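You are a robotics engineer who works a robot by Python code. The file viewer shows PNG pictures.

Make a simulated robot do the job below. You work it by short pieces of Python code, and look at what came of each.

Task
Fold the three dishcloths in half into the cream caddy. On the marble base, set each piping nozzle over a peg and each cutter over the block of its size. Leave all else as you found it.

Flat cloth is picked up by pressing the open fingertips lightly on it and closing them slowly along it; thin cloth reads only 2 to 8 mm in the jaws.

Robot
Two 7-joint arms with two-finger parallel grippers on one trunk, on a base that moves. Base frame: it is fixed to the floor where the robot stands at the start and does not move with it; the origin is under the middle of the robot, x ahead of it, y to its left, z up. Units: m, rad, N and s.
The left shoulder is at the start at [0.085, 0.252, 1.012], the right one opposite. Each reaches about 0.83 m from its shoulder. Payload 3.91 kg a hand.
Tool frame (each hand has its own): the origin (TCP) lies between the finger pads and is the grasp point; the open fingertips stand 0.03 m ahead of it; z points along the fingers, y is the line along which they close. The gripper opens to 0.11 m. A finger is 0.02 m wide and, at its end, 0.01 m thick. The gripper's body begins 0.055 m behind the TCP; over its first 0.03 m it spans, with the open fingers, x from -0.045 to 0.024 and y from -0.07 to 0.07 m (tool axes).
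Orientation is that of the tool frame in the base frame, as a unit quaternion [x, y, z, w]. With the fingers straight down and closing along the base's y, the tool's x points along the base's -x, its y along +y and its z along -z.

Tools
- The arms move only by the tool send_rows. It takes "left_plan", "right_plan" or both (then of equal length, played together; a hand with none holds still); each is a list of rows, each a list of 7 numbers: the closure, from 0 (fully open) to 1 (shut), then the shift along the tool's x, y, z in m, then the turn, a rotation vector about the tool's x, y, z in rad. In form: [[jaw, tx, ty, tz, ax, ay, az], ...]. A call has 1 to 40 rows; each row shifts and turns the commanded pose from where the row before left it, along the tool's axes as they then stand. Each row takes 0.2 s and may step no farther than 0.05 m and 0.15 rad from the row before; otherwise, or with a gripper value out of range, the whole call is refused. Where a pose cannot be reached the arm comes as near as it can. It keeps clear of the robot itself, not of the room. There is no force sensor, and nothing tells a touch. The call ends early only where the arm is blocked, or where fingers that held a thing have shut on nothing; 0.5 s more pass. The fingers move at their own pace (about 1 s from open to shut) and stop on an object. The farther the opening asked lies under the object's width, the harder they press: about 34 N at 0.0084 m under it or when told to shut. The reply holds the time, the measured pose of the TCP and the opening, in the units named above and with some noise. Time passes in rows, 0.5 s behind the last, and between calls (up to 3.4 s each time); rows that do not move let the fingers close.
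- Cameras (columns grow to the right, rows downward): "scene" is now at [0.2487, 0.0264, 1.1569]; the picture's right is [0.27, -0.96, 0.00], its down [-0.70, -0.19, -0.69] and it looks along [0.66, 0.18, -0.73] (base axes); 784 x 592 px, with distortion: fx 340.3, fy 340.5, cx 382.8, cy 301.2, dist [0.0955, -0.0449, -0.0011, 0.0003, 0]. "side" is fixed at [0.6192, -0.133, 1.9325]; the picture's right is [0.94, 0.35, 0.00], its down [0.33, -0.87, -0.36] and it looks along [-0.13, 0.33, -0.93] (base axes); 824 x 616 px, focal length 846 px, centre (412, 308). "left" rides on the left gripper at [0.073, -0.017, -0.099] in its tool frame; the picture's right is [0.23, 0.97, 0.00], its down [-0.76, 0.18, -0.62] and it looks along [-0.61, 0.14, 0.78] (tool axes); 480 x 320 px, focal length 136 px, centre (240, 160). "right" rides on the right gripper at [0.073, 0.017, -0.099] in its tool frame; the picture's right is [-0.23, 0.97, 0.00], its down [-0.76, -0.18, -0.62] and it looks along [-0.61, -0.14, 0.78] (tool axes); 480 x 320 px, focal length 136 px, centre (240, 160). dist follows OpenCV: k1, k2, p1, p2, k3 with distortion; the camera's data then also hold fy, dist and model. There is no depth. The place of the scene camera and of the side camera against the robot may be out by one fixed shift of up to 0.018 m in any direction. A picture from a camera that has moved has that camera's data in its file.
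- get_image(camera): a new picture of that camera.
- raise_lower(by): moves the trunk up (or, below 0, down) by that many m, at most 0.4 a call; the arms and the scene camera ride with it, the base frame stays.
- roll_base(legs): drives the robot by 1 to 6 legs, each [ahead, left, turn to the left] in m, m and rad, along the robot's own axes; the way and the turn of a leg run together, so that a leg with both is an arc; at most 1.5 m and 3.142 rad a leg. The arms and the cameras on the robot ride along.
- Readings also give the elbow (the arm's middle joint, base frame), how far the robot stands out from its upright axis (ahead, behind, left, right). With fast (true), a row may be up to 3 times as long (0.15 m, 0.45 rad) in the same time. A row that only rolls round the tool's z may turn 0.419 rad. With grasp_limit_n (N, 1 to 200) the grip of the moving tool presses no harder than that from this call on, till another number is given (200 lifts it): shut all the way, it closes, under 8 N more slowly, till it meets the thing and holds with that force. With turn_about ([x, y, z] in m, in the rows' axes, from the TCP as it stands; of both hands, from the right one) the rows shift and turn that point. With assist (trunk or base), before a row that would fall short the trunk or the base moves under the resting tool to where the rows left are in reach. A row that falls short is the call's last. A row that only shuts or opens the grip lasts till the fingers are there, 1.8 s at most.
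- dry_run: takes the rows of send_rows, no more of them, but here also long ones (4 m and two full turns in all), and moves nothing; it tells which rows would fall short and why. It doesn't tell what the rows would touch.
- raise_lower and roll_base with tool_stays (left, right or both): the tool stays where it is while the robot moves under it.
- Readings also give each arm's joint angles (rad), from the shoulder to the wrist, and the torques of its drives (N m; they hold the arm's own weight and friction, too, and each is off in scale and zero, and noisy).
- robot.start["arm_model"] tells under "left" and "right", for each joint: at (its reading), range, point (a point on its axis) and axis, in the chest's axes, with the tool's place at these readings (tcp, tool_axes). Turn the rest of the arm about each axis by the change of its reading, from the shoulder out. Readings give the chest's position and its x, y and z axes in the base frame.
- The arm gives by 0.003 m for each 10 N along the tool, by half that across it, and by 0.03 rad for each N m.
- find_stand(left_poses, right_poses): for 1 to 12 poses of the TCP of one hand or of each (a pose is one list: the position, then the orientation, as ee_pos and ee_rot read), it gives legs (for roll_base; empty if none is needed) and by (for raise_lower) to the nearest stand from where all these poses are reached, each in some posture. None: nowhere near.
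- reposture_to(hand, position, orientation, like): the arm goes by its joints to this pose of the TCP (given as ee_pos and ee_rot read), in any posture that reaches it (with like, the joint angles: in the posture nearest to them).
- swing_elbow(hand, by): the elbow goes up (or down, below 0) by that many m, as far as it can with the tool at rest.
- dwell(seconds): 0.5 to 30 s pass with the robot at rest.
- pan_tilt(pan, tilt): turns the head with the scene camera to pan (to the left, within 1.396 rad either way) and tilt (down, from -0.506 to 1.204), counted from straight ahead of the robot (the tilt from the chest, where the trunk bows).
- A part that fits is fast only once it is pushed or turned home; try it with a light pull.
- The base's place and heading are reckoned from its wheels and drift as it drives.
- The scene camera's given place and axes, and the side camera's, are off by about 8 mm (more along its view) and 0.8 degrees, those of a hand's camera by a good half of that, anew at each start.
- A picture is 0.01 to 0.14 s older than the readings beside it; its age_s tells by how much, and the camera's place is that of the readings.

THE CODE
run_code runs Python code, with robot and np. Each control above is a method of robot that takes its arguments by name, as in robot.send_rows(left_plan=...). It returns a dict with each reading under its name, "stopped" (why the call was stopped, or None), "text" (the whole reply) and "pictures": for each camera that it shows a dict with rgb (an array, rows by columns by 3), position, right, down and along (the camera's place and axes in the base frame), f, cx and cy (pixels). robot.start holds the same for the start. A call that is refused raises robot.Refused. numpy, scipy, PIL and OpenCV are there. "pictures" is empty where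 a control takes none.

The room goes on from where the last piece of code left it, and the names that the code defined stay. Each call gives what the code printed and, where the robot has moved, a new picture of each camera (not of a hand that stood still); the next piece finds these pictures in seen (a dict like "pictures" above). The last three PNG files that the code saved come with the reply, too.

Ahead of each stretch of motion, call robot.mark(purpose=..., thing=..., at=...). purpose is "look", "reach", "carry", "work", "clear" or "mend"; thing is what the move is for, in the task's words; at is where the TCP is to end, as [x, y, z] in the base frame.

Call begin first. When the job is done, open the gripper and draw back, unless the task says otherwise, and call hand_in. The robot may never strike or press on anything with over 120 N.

Request:
begin()

```text
The code runs in /workdir/runs/start0.
time_s: 0.0
left_ee_pos: [0.3871, 0.2665, 1.0201]
left_ee_rot: [-0.004, 1.0, -0.001, 0.003]
left_width: 0.1101
left_joint angles: [0.195, 2.208, 0.876, 2.142, 2.241, -1.531, 0.969]
left_joint torques: [9.53, 7.01, 6.41, -4.35, 0.01, -0.06, 0.01]
left_elbow: [0.191, 0.506, 1.203]
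right_ee_pos: [0.196, -0.4347, 1.0327]
right_ee_rot: [0.002, 1.0, -0.001, -0.002]
right_width: 0.1101
right_joint angles: [1.744, 2.243, -0.476, 2.361, -0.831, 1.848, -2.759]
right_joint torques: [-2.49, 5.46, 3.33, -5.28, -0.05, -0.01, 0.0]
right_elbow: [-0.0809, -0.5212, 1.1198]
trunk travel left (down, up): [-0.272, 0.242]
robot x, y, heading: [0.0003, -0.0016, 0.001]
stands out: [0.44, 0.32, 0.58, 0.6]
chest position: [0.0691, -0.0001, 1.024]
chest axes: [[0.8185, 0.0, -0.5745], [0.0, 1.0, 0.0], [0.5745, 0.0, 0.8185]]
head pan, tilt: [0.269, 0.813]
at 0 s; pictures: scene, right, left, side
```

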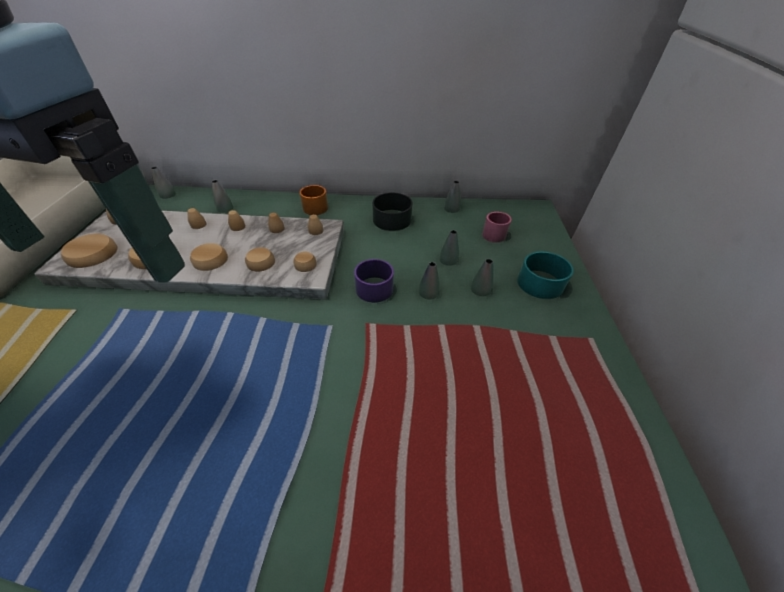

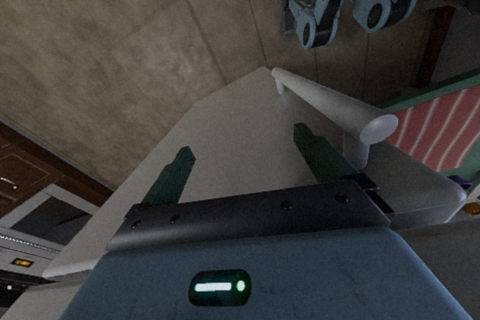

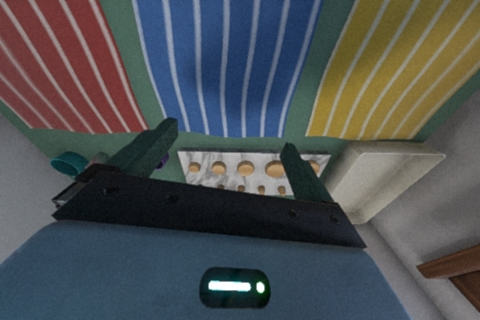

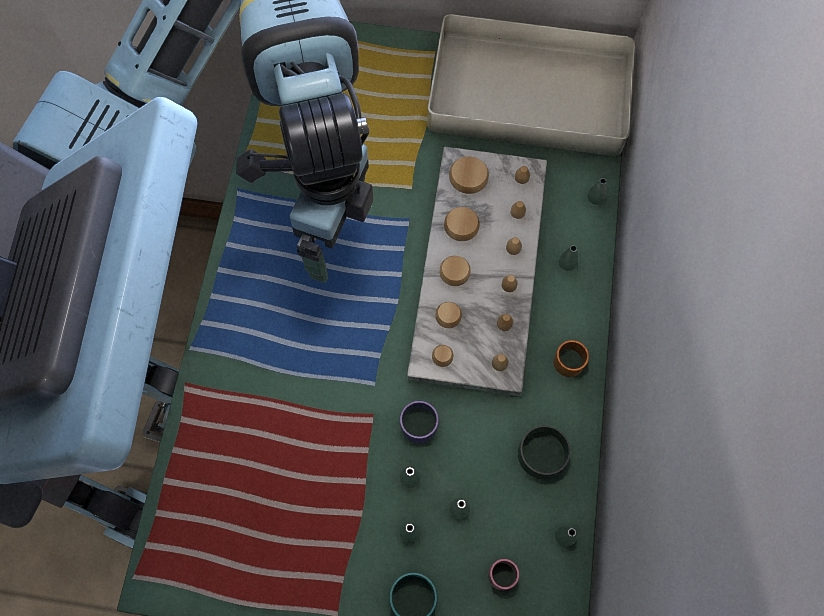

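```python
import numpy as np, cv2, json
from PIL import Image
s=robot.start
for k,v in s.items():
    if k=='pictures':
        for c,p in v.items():
            print(c,{kk:(vv if kk!='rgb' else vv.shape) for kk,vv in p.items()})
    else: print(k,v)
def sv(name,img,sc=1,box=None):
    im=Image.fromarray(img)
    if box: im=im.crop(box)
    im=im.resize((int(im.width*sc),int(im.height*sc)),Image.LANCZOS); im.save(name)
sv('side.png',s['pictures']['side']['rgb'],2)
sv('scene.png',s['pictures']['scene']['rgb'],2)
```

```text
stopped None
text time_s: 0.0
left_ee_pos: [0.3871, 0.2665, 1.0201]
left_ee_rot: [-0.004, 1.0, -0.001, 0.003]
left_width: 0.1101
left_joint angles: [0.195, 2.208, 0.876, 2.142, 2.241, -1.531, 0.969]
left_joint torques: [9.53, 7.01, 6.41, -4.35, 0.01, -0.06, 0.01]
left_elbow: [0.191, 0.506, 1.203]
right_ee_pos: [0.196, -0.4347, 1.0327]
right_ee_rot: [0.002, 1.0, -0.001, -0.002]
right_width: 0.1101
right_joint angles: [1.744, 2.243, -0.476, 2.361, -0.831, 1.848, -2.759]
right_joint torques: [-2.49, 5.46, 3.33, -5.28, -0.05, -0.01, 0.0]
right_elbow: [-0.0809, -0.5212, 1.1198]
trunk travel left (down, up): [-0.272, 0.242]
robot x, y, heading: [0.0003, -0.0016, 0.001]
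stands out: [0.44, 0.32, 0.58, 0.6]
chest position: [0.0691, -0.0001, 1.024]
chest axes: [[0.8185, 0.0, -0.5745], [0.0, 1.0, 0.0], [0.5745, 0.0, 0.8185]]
head pan, tilt: [0.269, 0.813]
time_s 0.0
left_ee_pos [0.3871, 0.2665, 1.0201]
left_ee_rot [-0.004, 1.0, -0.001, 0.003]
left_width 0.1101
left_joint angles [0.195, 2.208, 0.876, 2.142, 2.241, -1.531, 0.969]
left_joint torques [9.53, 7.01, 6.41, -4.35, 0.01, -0.06, 0.01]
left_elbow [0.191, 0.506, 1.203]
right_ee_pos [0.196, -0.4347, 1.0327]
right_ee_rot [0.002, 1.0, -0.001, -0.002]
right_width 0.1101
right_joint angles [1.744, 2.243, -0.476, 2.361, -0.831, 1.848, -2.759]
right_joint torques [-2.49, 5.46, 3.33, -5.28, -0.05, -0.01, 0.0]
right_elbow [-0.0809, -0.5212, 1.1198]
trunk travel left (down, up) [-0.272, 0.242]
robot x, y, heading [0.0003, -0.0016, 0.001]
stands out [0.44, 0.32, 0.58, 0.6]
chest position [0.0691, -0.0001, 1.024]
chest axes [[0.8185, 0.0, -0.5745], [0.0, 1.0, 0.0], [0.5745, 0.0, 0.8185]]
head pan, tilt [0.269, 0.813]
scene {'position': array([0.2487, 0.0264, 1.1569]), 'right': array([ 0.2663, -0.9639,  0.    ]), 'down': array([-0.7008, -0.1936, -0.6866]), 'along': array([ 0.6618,  0.1829, -0.727 ]), 'f': 340.3, 'cx': 382.8, 'cy': 301.2, 'fy': 340.5, 'dist': array([ 0.0955, -0.0449, -0.0011,  0.0003,  0.    ]), 'model': 'radial', 'age_s': 0.086, 'rgb': (592, 784, 3)}
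right {'position': array([ 0.1234, -0.4164,  1.1317]), 'right': array([ 0.2298,  0.9733, -0.0025]), 'down': array([ 0.7639, -0.1789,  0.6201]), 'along': array([ 0.6031, -0.1443, -0.7845]), 'f': 135.7, 'cx': 240.0, 'cy': 160.0, 'age_s': 0.105, 'rgb': (320, 480, 3)}
left {'position': array([0.3123, 0.2495, 1.1188]), 'right': array([-0.237 ,  0.9715, -0.0021]), 'down': array([0.7578, 0.1862, 0.6253]), 'along': array([ 0.6079,  0.1466, -0.7804]), 'f': 135.7, 'cx': 240.0, 'cy': 160.0, 'age_s': 0.083, 'rgb': (320, 480, 3)}
side {'position': array([ 0.6192, -0.133 ,  1.9325]), 'right': array([0.9363, 0.3512, 0.    ]), 'down': array([ 0.3281, -0.8746, -0.3569]), 'along': array([-0.1253,  0.3341, -0.9342]), 'f': 846.2, 'cx': 412.0, 'cy': 308.0, 'age_s': 0.081, 'rgb': (616, 824, 3)}
arm_model {'left': {'at': [0.19478, 2.20871, 0.87703, 2.14134, 2.24118, -1.52996, 0.96936], 'range': [[-1.15192, 2.96706], [-0.40143, 2.56563], [-2.56563, 2.56563], [0.03491, 2.51327], [-2.86234, 2.86234], [-2.00713, 2.00713], [-3.00197, 3.00197]], 'point': [[0.02, 0.182, 0.0], [0.02, 0.252, 0.0], [0.0085, 0.3322, 0.0583], [-0.0031, 0.5056, 0.2163], [0.0504, 0.438, 0.2722], [0.1526, 0.2668, 0.3346], [0.1844, 0.2668, 0.2897]], 'axis': [[0.0, -1.0, 0.0], [0.9811, 0.0, 0.1935], [0.1152, -0.8034, -0.5842], [0.8537, 0.3808, -0.3553], [-0.4897, 0.8192, -0.2986], [-0.6694, -0.5726, -0.4733], [-0.5783, 0.0016, 0.8158]], 'slides': [False, False, False, False, False, False, False], 'tcp': [0.2625, 0.2665, 0.1796], 'tool_axes': [[-0.8158, -0.0083, -0.5782], [-0.0059, 1.0, -0.0061], [0.5783, -0.0016, -0.8158]]}, 'right': {'at': [1.74428, 2.24362, -0.47647, 2.36178, -0.83043, 1.84795, -2.75954], 'range': [[-1.15192, 2.96706], [-0.40143, 2.56563], [-2.56563, 2.56563], [0.03491, 2.51327], [-2.86234, 2.86234], [-2.00713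, 2.00713], [-3.00197, 3.00197]], 'point': [[0.02, -0.182, 0.0], [0.02, -0.252, 0.0], [-0.0413, -0.3301, -0.0107], [-0.1783, -0.5209, -0.0077], [-0.1302, -0.5085, 0.0823], [-0.0097, -0.4344, 0.236], [0.0218, -0.4345, 0.1909]], 'axis': [[0.0, -1.0, 0.0], [0.1727, 0.0, -0.985], [-0.6138, -0.7821, -0.1076], [-0.7637, 0.5537, 0.3318], [0.577, 0.3551, 0.7355], [-0.3015, 0.9295, -0.2122], [0.5722, -0.0016, -0.8201]], 'slides': [False, False, False, False, False, False, False], 'tcp': [0.099, -0.4347, 0.0801], 'tool_axes': [[-0.8201, 0.0043, -0.5722], [0.0045, 1.0, 0.0011], [0.5722, -0.0016, -0.8201]]}}
at 0 s; pictures: side.png, scene.png
```

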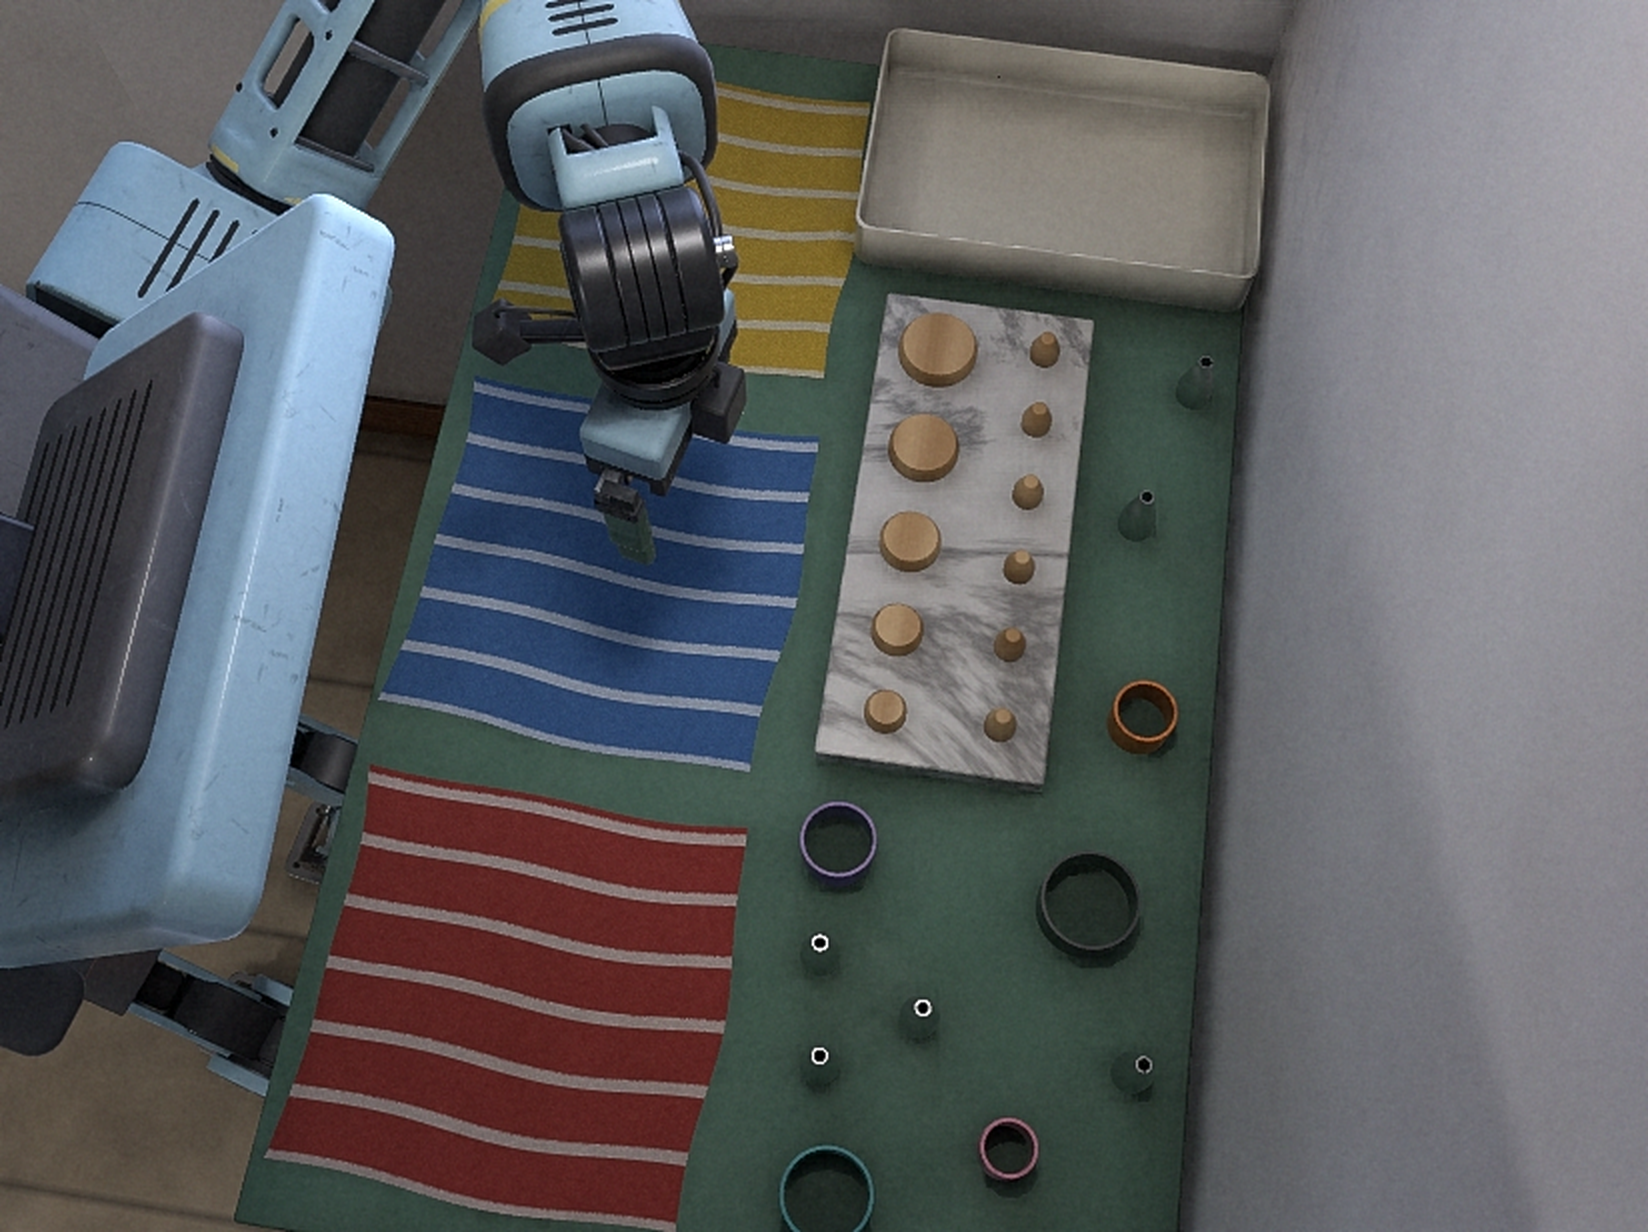

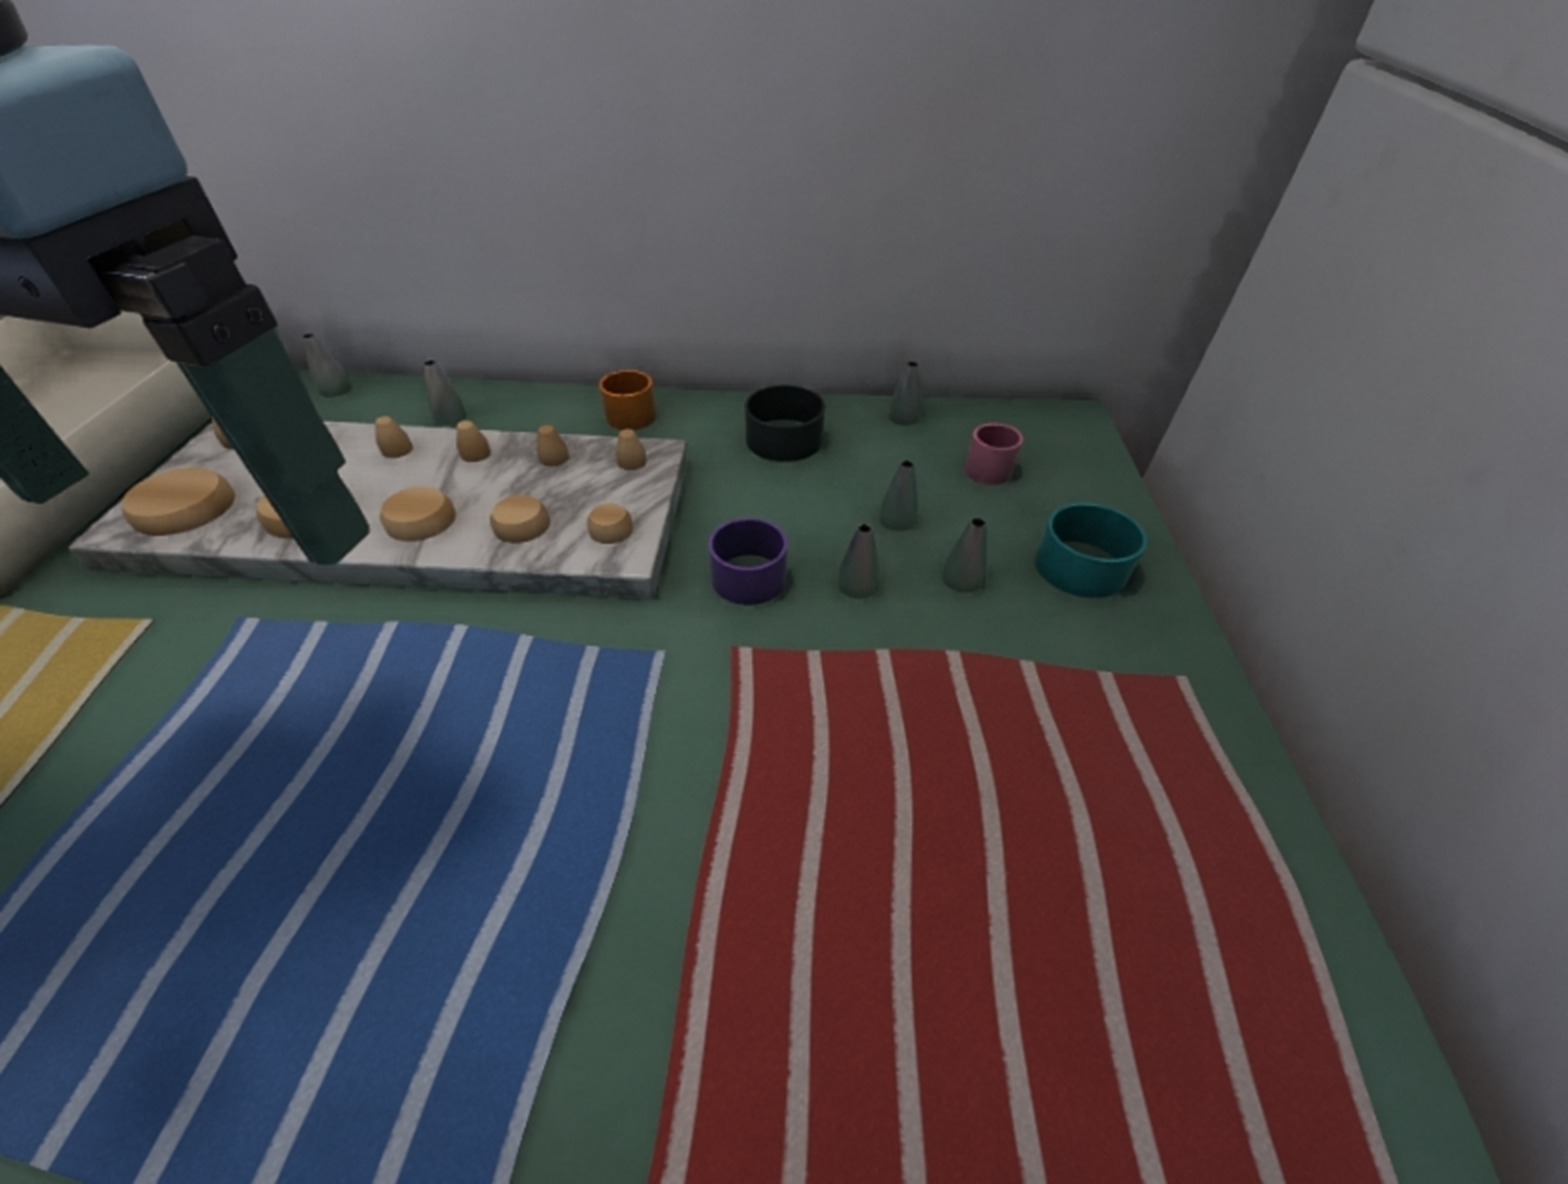

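```python
from scipy.spatial.transform import Rotation as Rot
from scipy.optimize import least_squares
P0={k:dict(v) for k,v in s['pictures'].items()}
def camR(c): return np.array([c['right'],c['down'],c['along']],float)
def K(c): return np.array([[c['f'],0,c['cx']],[0,c.get('fy',c['f']),c['cy']],[0,0,1.]])
def ray(c,uv):
    uv=np.array(uv,float).reshape(-1,1,2)
    if 'dist' in c and c['dist'] is not None:
        xy=cv2.undistortPointsIter(uv,K(c),np.array(c['dist'],float),None,None,(3,50,1e-9)).reshape(-1,2)
    else:
        xy=(uv.reshape(-1,2)-[c['cx'],c['cy']])/c['f']
    d=np.c_[xy,np.ones(len(xy))]@camR(c)
    return (d/np.linalg.norm(d,axis=1,keepdims=True)).squeeze()
def proj(c,X):
    X=np.atleast_2d(np.array(X,float)); p=(X-c['position'])@camR(c).T
    x=p[:,0]/p[:,2]; y=p[:,1]/p[:,2]
    if 'dist' in c and c['dist'] is not None:
        k1,k2,p1,p2,k3=c['dist']; r2=x*x+y*y; rr=1+k1*r2+k2*r2*r2+k3*r2**3
        x,y=x*rr+2*p1*x*y+p2*(r2+2*x*x), y*rr+p1*(r2+2*y*y)+2*p2*x*y
    return np.c_[c['f']*x+c['cx'],c.get('fy',c['f'])*y+c['cy']].squeeze()
def onz(c,uv,z):
    d=np.atleast_2d(ray(c,uv)); t=(z-c['position'][2])/d[:,2]
    return (c['position']+d*t[:,None]).squeeze()
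def tri(obs):
    A=np.zeros((3,3));b=np.zeros(3)
    for c,uv in obs:
        d=ray(c,uv);M=np.eye(3)-np.outer(d,d);A+=M;b+=M@c['position']
    X=np.linalg.solve(A,b)
    return X,[np.round(proj(c,X)-uv,1) for c,uv in obs]
h=lambda u,v:((u+.5)/2-.5,(v+.5)/2-.5)
pts={'red_far_left':(h(747,829),h(733,647)),'blue_far_right':(h(750,770),h(665,652)),'blue_far_left':(h(819,437),h(243,618)),'yel_far_right':(h(824,377),h(152,620)),
'mar_nr':(h(816,750),h(651,580)),'mar_fr':(h(1043,783),h(686,440)),'mar_nl':(h(889,294),h(71,548)),
'n1':(h(820,943),h(864,527)),'n2':(h(820,1056),h(978,522)),'n3':(h(923,1008),h(907,464)),'n4':(h(1144,1065),h(912,364)),'n5':(h(1147,497),h(430,363)),'n6':(h(1206,362),h(308,336))}
for k,(a,b) in pts.items():
    X,e=tri([(P0['side'],a),(P0['scene'],b)]);print(k,X.round(4),e)
sv('left.png',P0['left']['rgb'],3.5)
sv('right.png',P0['right']['rgb'],3)
```

```text
red_far_left [0.4795 0.1022 0.861 ] [array([ 1.6, -5.3]), array([6.2, 1.8])]
blue_far_right [0.4664 0.1386 0.8612] [array([ 0.9, -4.6]), array([5.5, 1.3])]
blue_far_left [0.4246 0.3739 0.8669] [array([-0.2, -0.6]), array([ 1.1, -0. ])]
yel_far_right [0.411  0.42   0.8662] [array([-0.2, -0.4]), array([ 1. , -0.1])]
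mar_nr [0.5037 0.1612 0.8763] [array([ 0.5, -3.8]), array([4.3, 1. ])]
mar_fr [0.6487 0.1927 0.8733] [array([ 0.5, -3.7]), array([3.3, 0.9])]
mar_nl [0.4348 0.4908 0.8811] [array([0.1, 0.3]), array([-0.4, -0. ])]
n1 [0.5532 0.0444 0.9005] [array([ 2.6, -6.2]), array([6.7, 2.3])]
n2 [ 0.5777 -0.0181  0.8976] [array([ 3.5, -6. ]), array([6.9, 2.4])]
n3 [0.6249 0.0296 0.8975] [array([ 2.6, -5.8]), array([5.7, 1.8])]
n4 [0.7592 0.0441 0.8951] [array([ 2.1, -5.5]), array([4.4, 1.3])]
n5 [0.6521 0.3949 0.9002] [array([-0.3, -1.6]), array([1.8, 0.4])]
n6 [0.6613 0.5068 0.9001] [array([-0.2, -0.7]), array([0.9, 0.2])]
at 0 s; pictures: left.png, right.png
```

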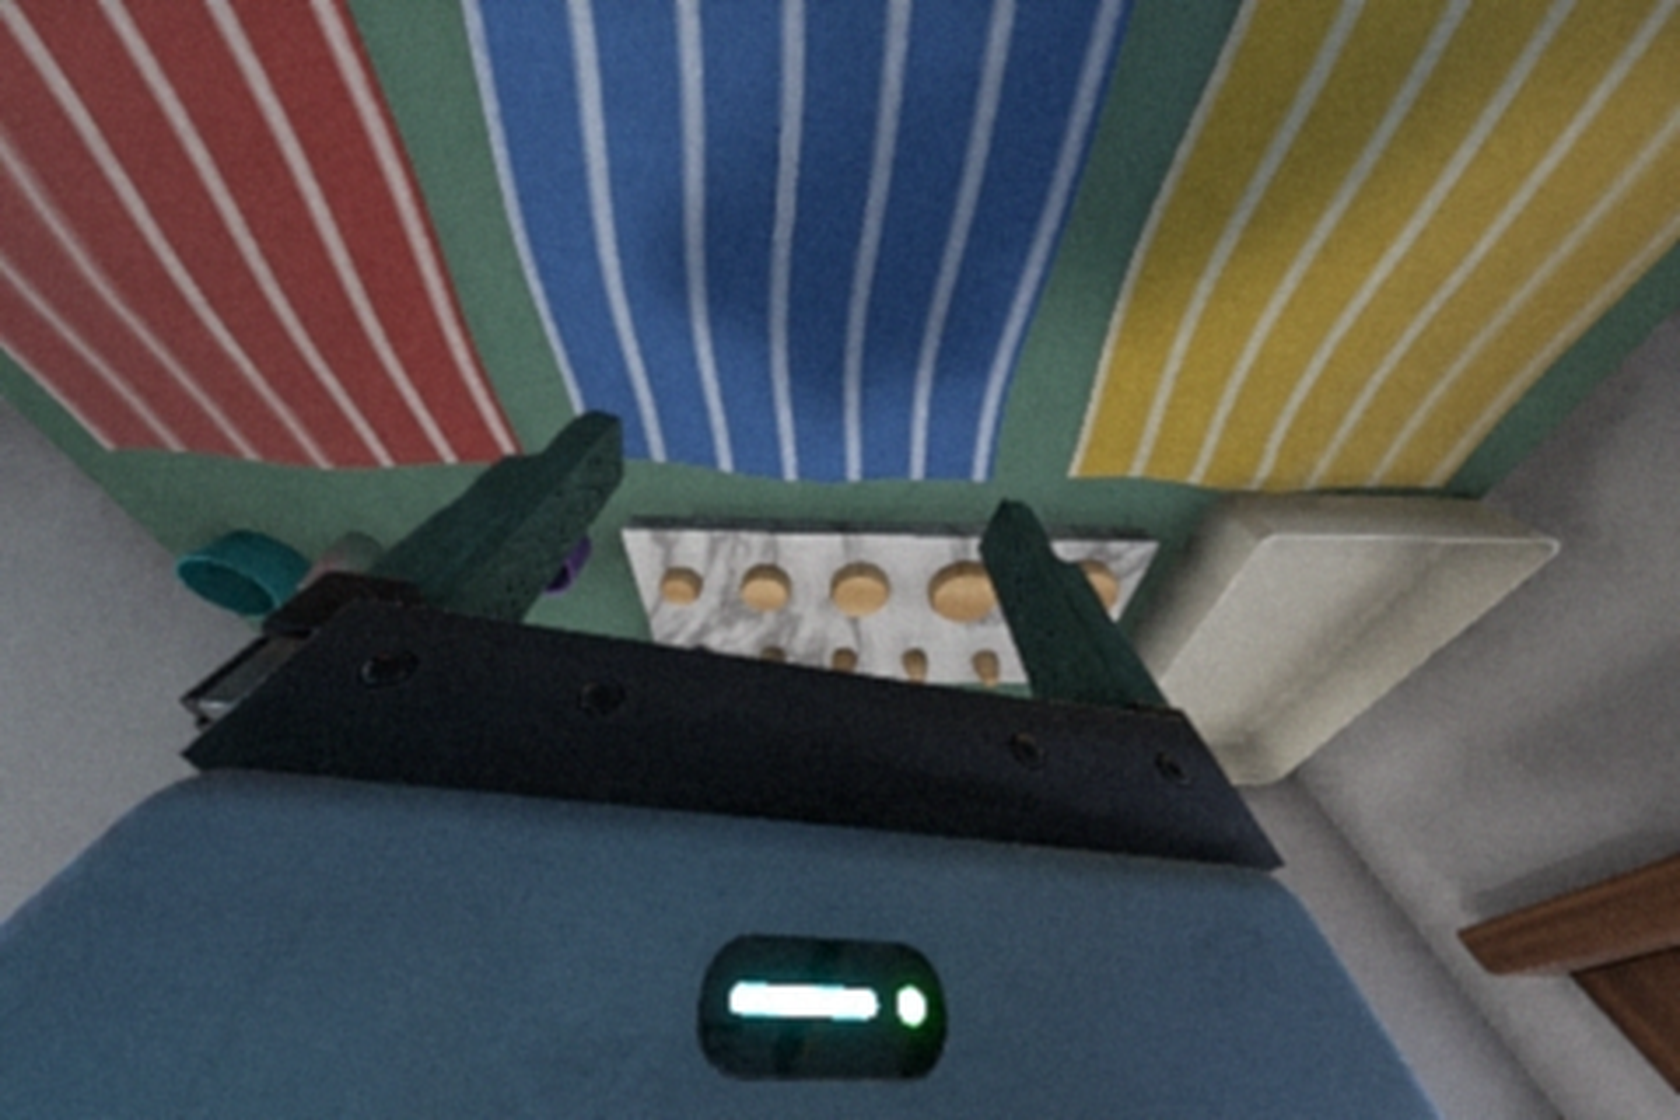

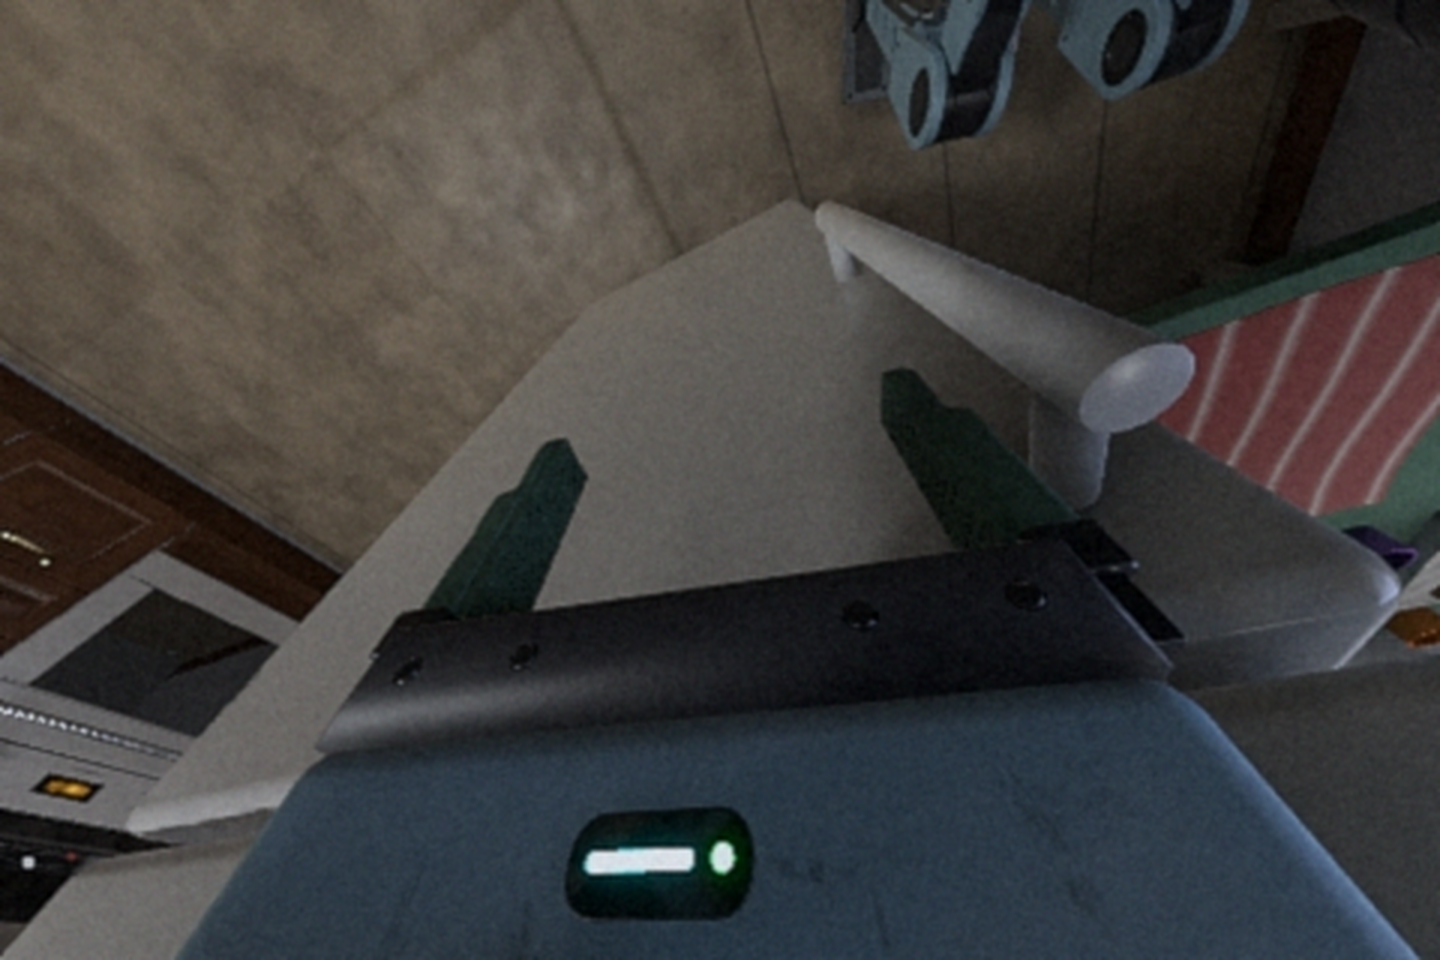

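```python
def grab(cam,n=6):
    ims=[];c=None
    for i in range(n):
        r=robot.get_image(camera=cam); c=r['pictures'][cam]; ims.append(c['rgb'].astype(np.float32))
    c=dict(c); c['rgb']=np.clip(np.mean(ims,0)+.5,0,255).astype(np.uint8); 
    return c,r
A={}
for cam in ['scene','side','left','right']:
    A[cam],r=grab(cam,6); print(cam,A[cam]['position'],A[cam]['along'],r.get('time_s'))
print(r['text'])
def zoom(name,img,box,sc=6,gam=1.0,marks=None,step=10):
    x0,y0,x1,y1=[int(v) for v in box]
    im=Image.fromarray(img).crop((x0,y0,x1,y1))
    im=np.array(im.resize((im.width*sc,im.height*sc),Image.BICUBIC))
    if gam!=1: im=(255*(im/255.)**gam).astype(np.uint8)
    im=np.ascontiguousarray(im)
    for x in range((x0//step+1)*step,x1,step):
        X=int((x-x0+.5)*sc); cv2.line(im,(X,0),(X,8),(255,255,0),1); 
        if x%(2*step)==0: cv2.putText(im,str(x),(X-12,20),0,.4,(255,255,0),1)
    for y in range((y0//step+1)*step,y1,step):
        Y=int((y-y0+.5)*sc); cv2.line(im,(0,Y),(8,Y),(255,255,0),1); 
        if y%(2*step)==0: cv2.putText(im,str(y),(10,Y+4),0,.4,(255,255,0),1)
    if marks is not None:
        for u,v in np.atleast_2d(marks):
            if np.isfinite(u) and abs(u)<1e4 and abs(v)<1e4: cv2.circle(im,(int((u-x0+.5)*sc),int((v-y0+.5)*sc)),2,(255,0,0),-1)
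    if name: Image.fromarray(im).save(name)
    return im
zoom('a.png',A['scene']['rgb'],(0,130,360,340),4,.7)
zoom('b.png',A['scene']['rgb'],(290,160,620,360),4,.7)
zoom('c.png',A['side']['rgb'],(220,130,420,320),6,.7)
```

```text
scene [0.2487 0.0264 1.1569] [ 0.6618  0.1829 -0.727 ] None
side [ 0.6192 -0.133   1.9325] [-0.1253  0.3341 -0.9342] None
left [0.3123 0.2495 1.1188] [ 0.6079  0.1466 -0.7804] None
right [ 0.1234 -0.4164  1.1317] [ 0.6031 -0.1443 -0.7845] None
taken
at 0 s; pictures: a.png, b.png, c.png
```

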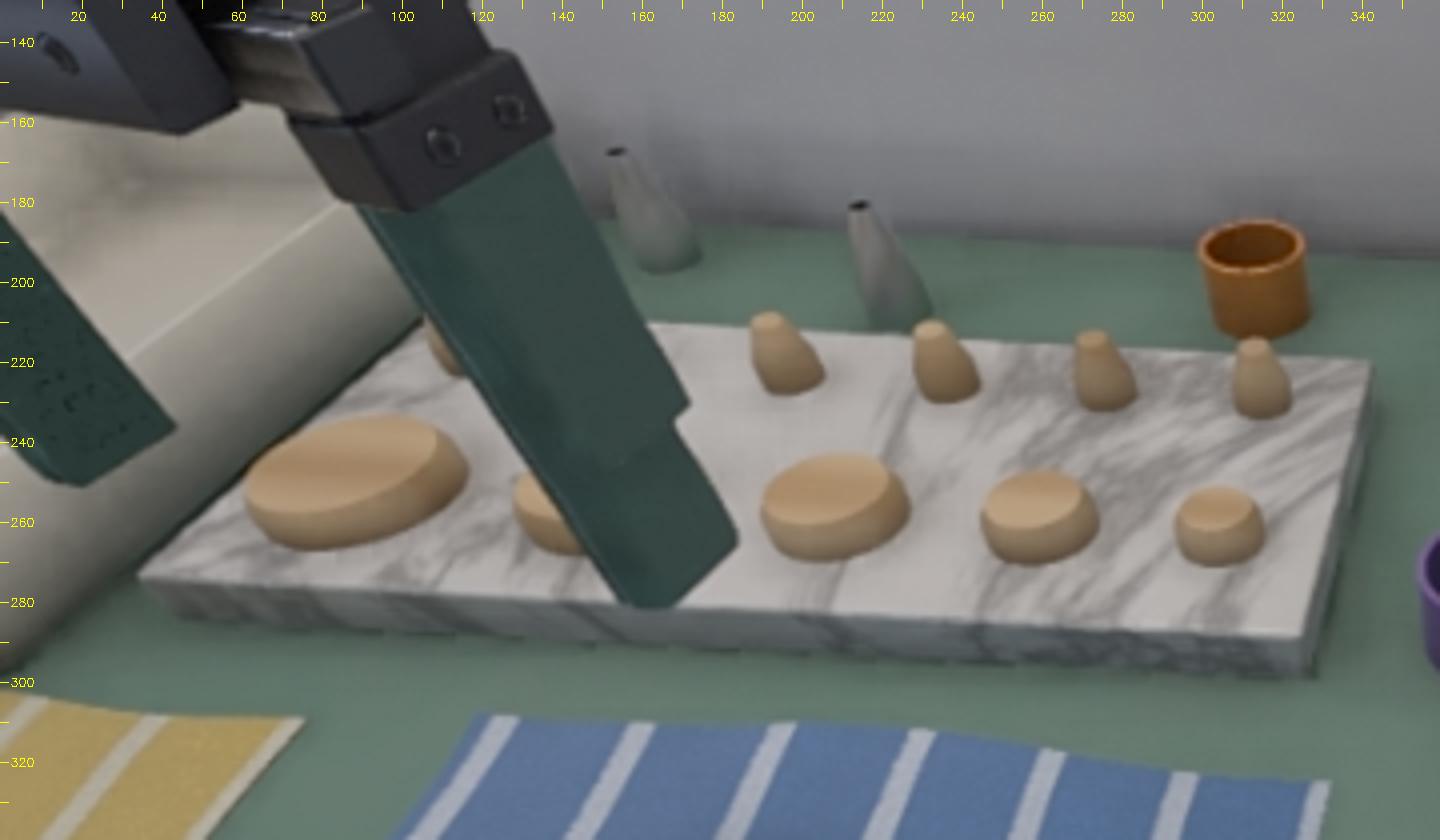

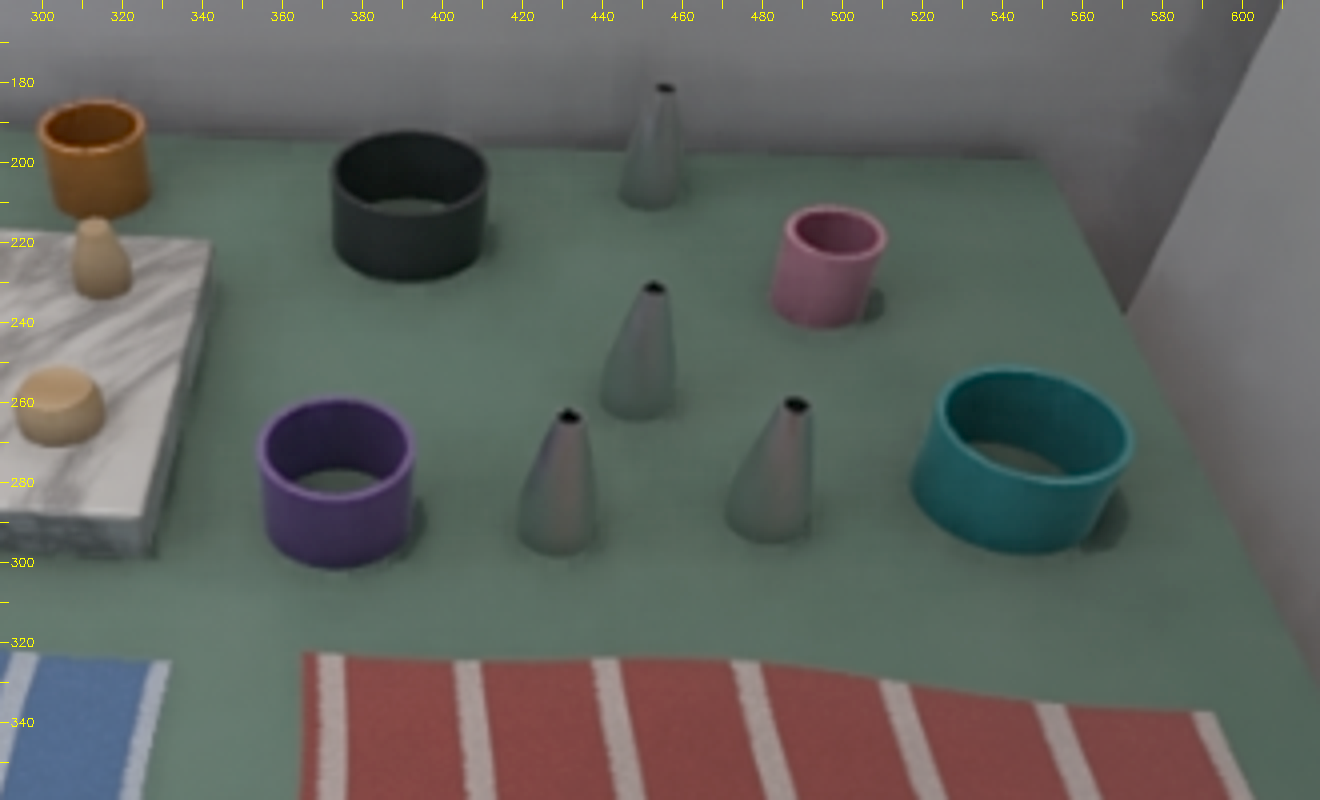

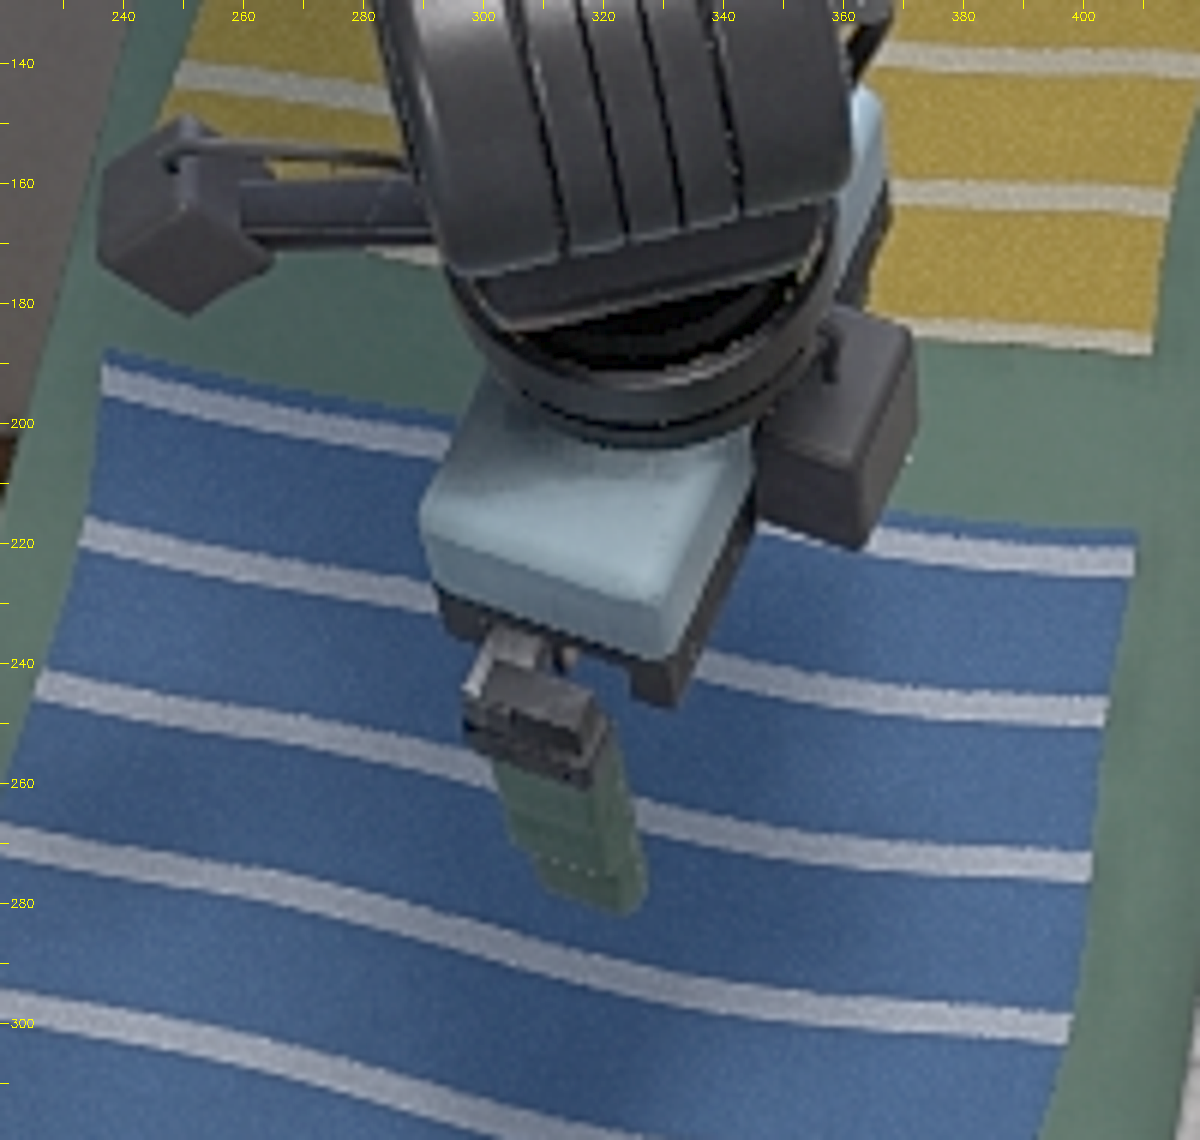

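```python
zoom('a.png',A['side']['rgb'],(390,130,630,410),5,.7)
zoom('b.png',A['side']['rgb'],(350,390,620,616),5,.7)
zoom('c.png',A['left']['rgb'],(130,100,350,210),7,.7)
```

```text
at 0 s; pictures: a.png, b.png, c.png
```

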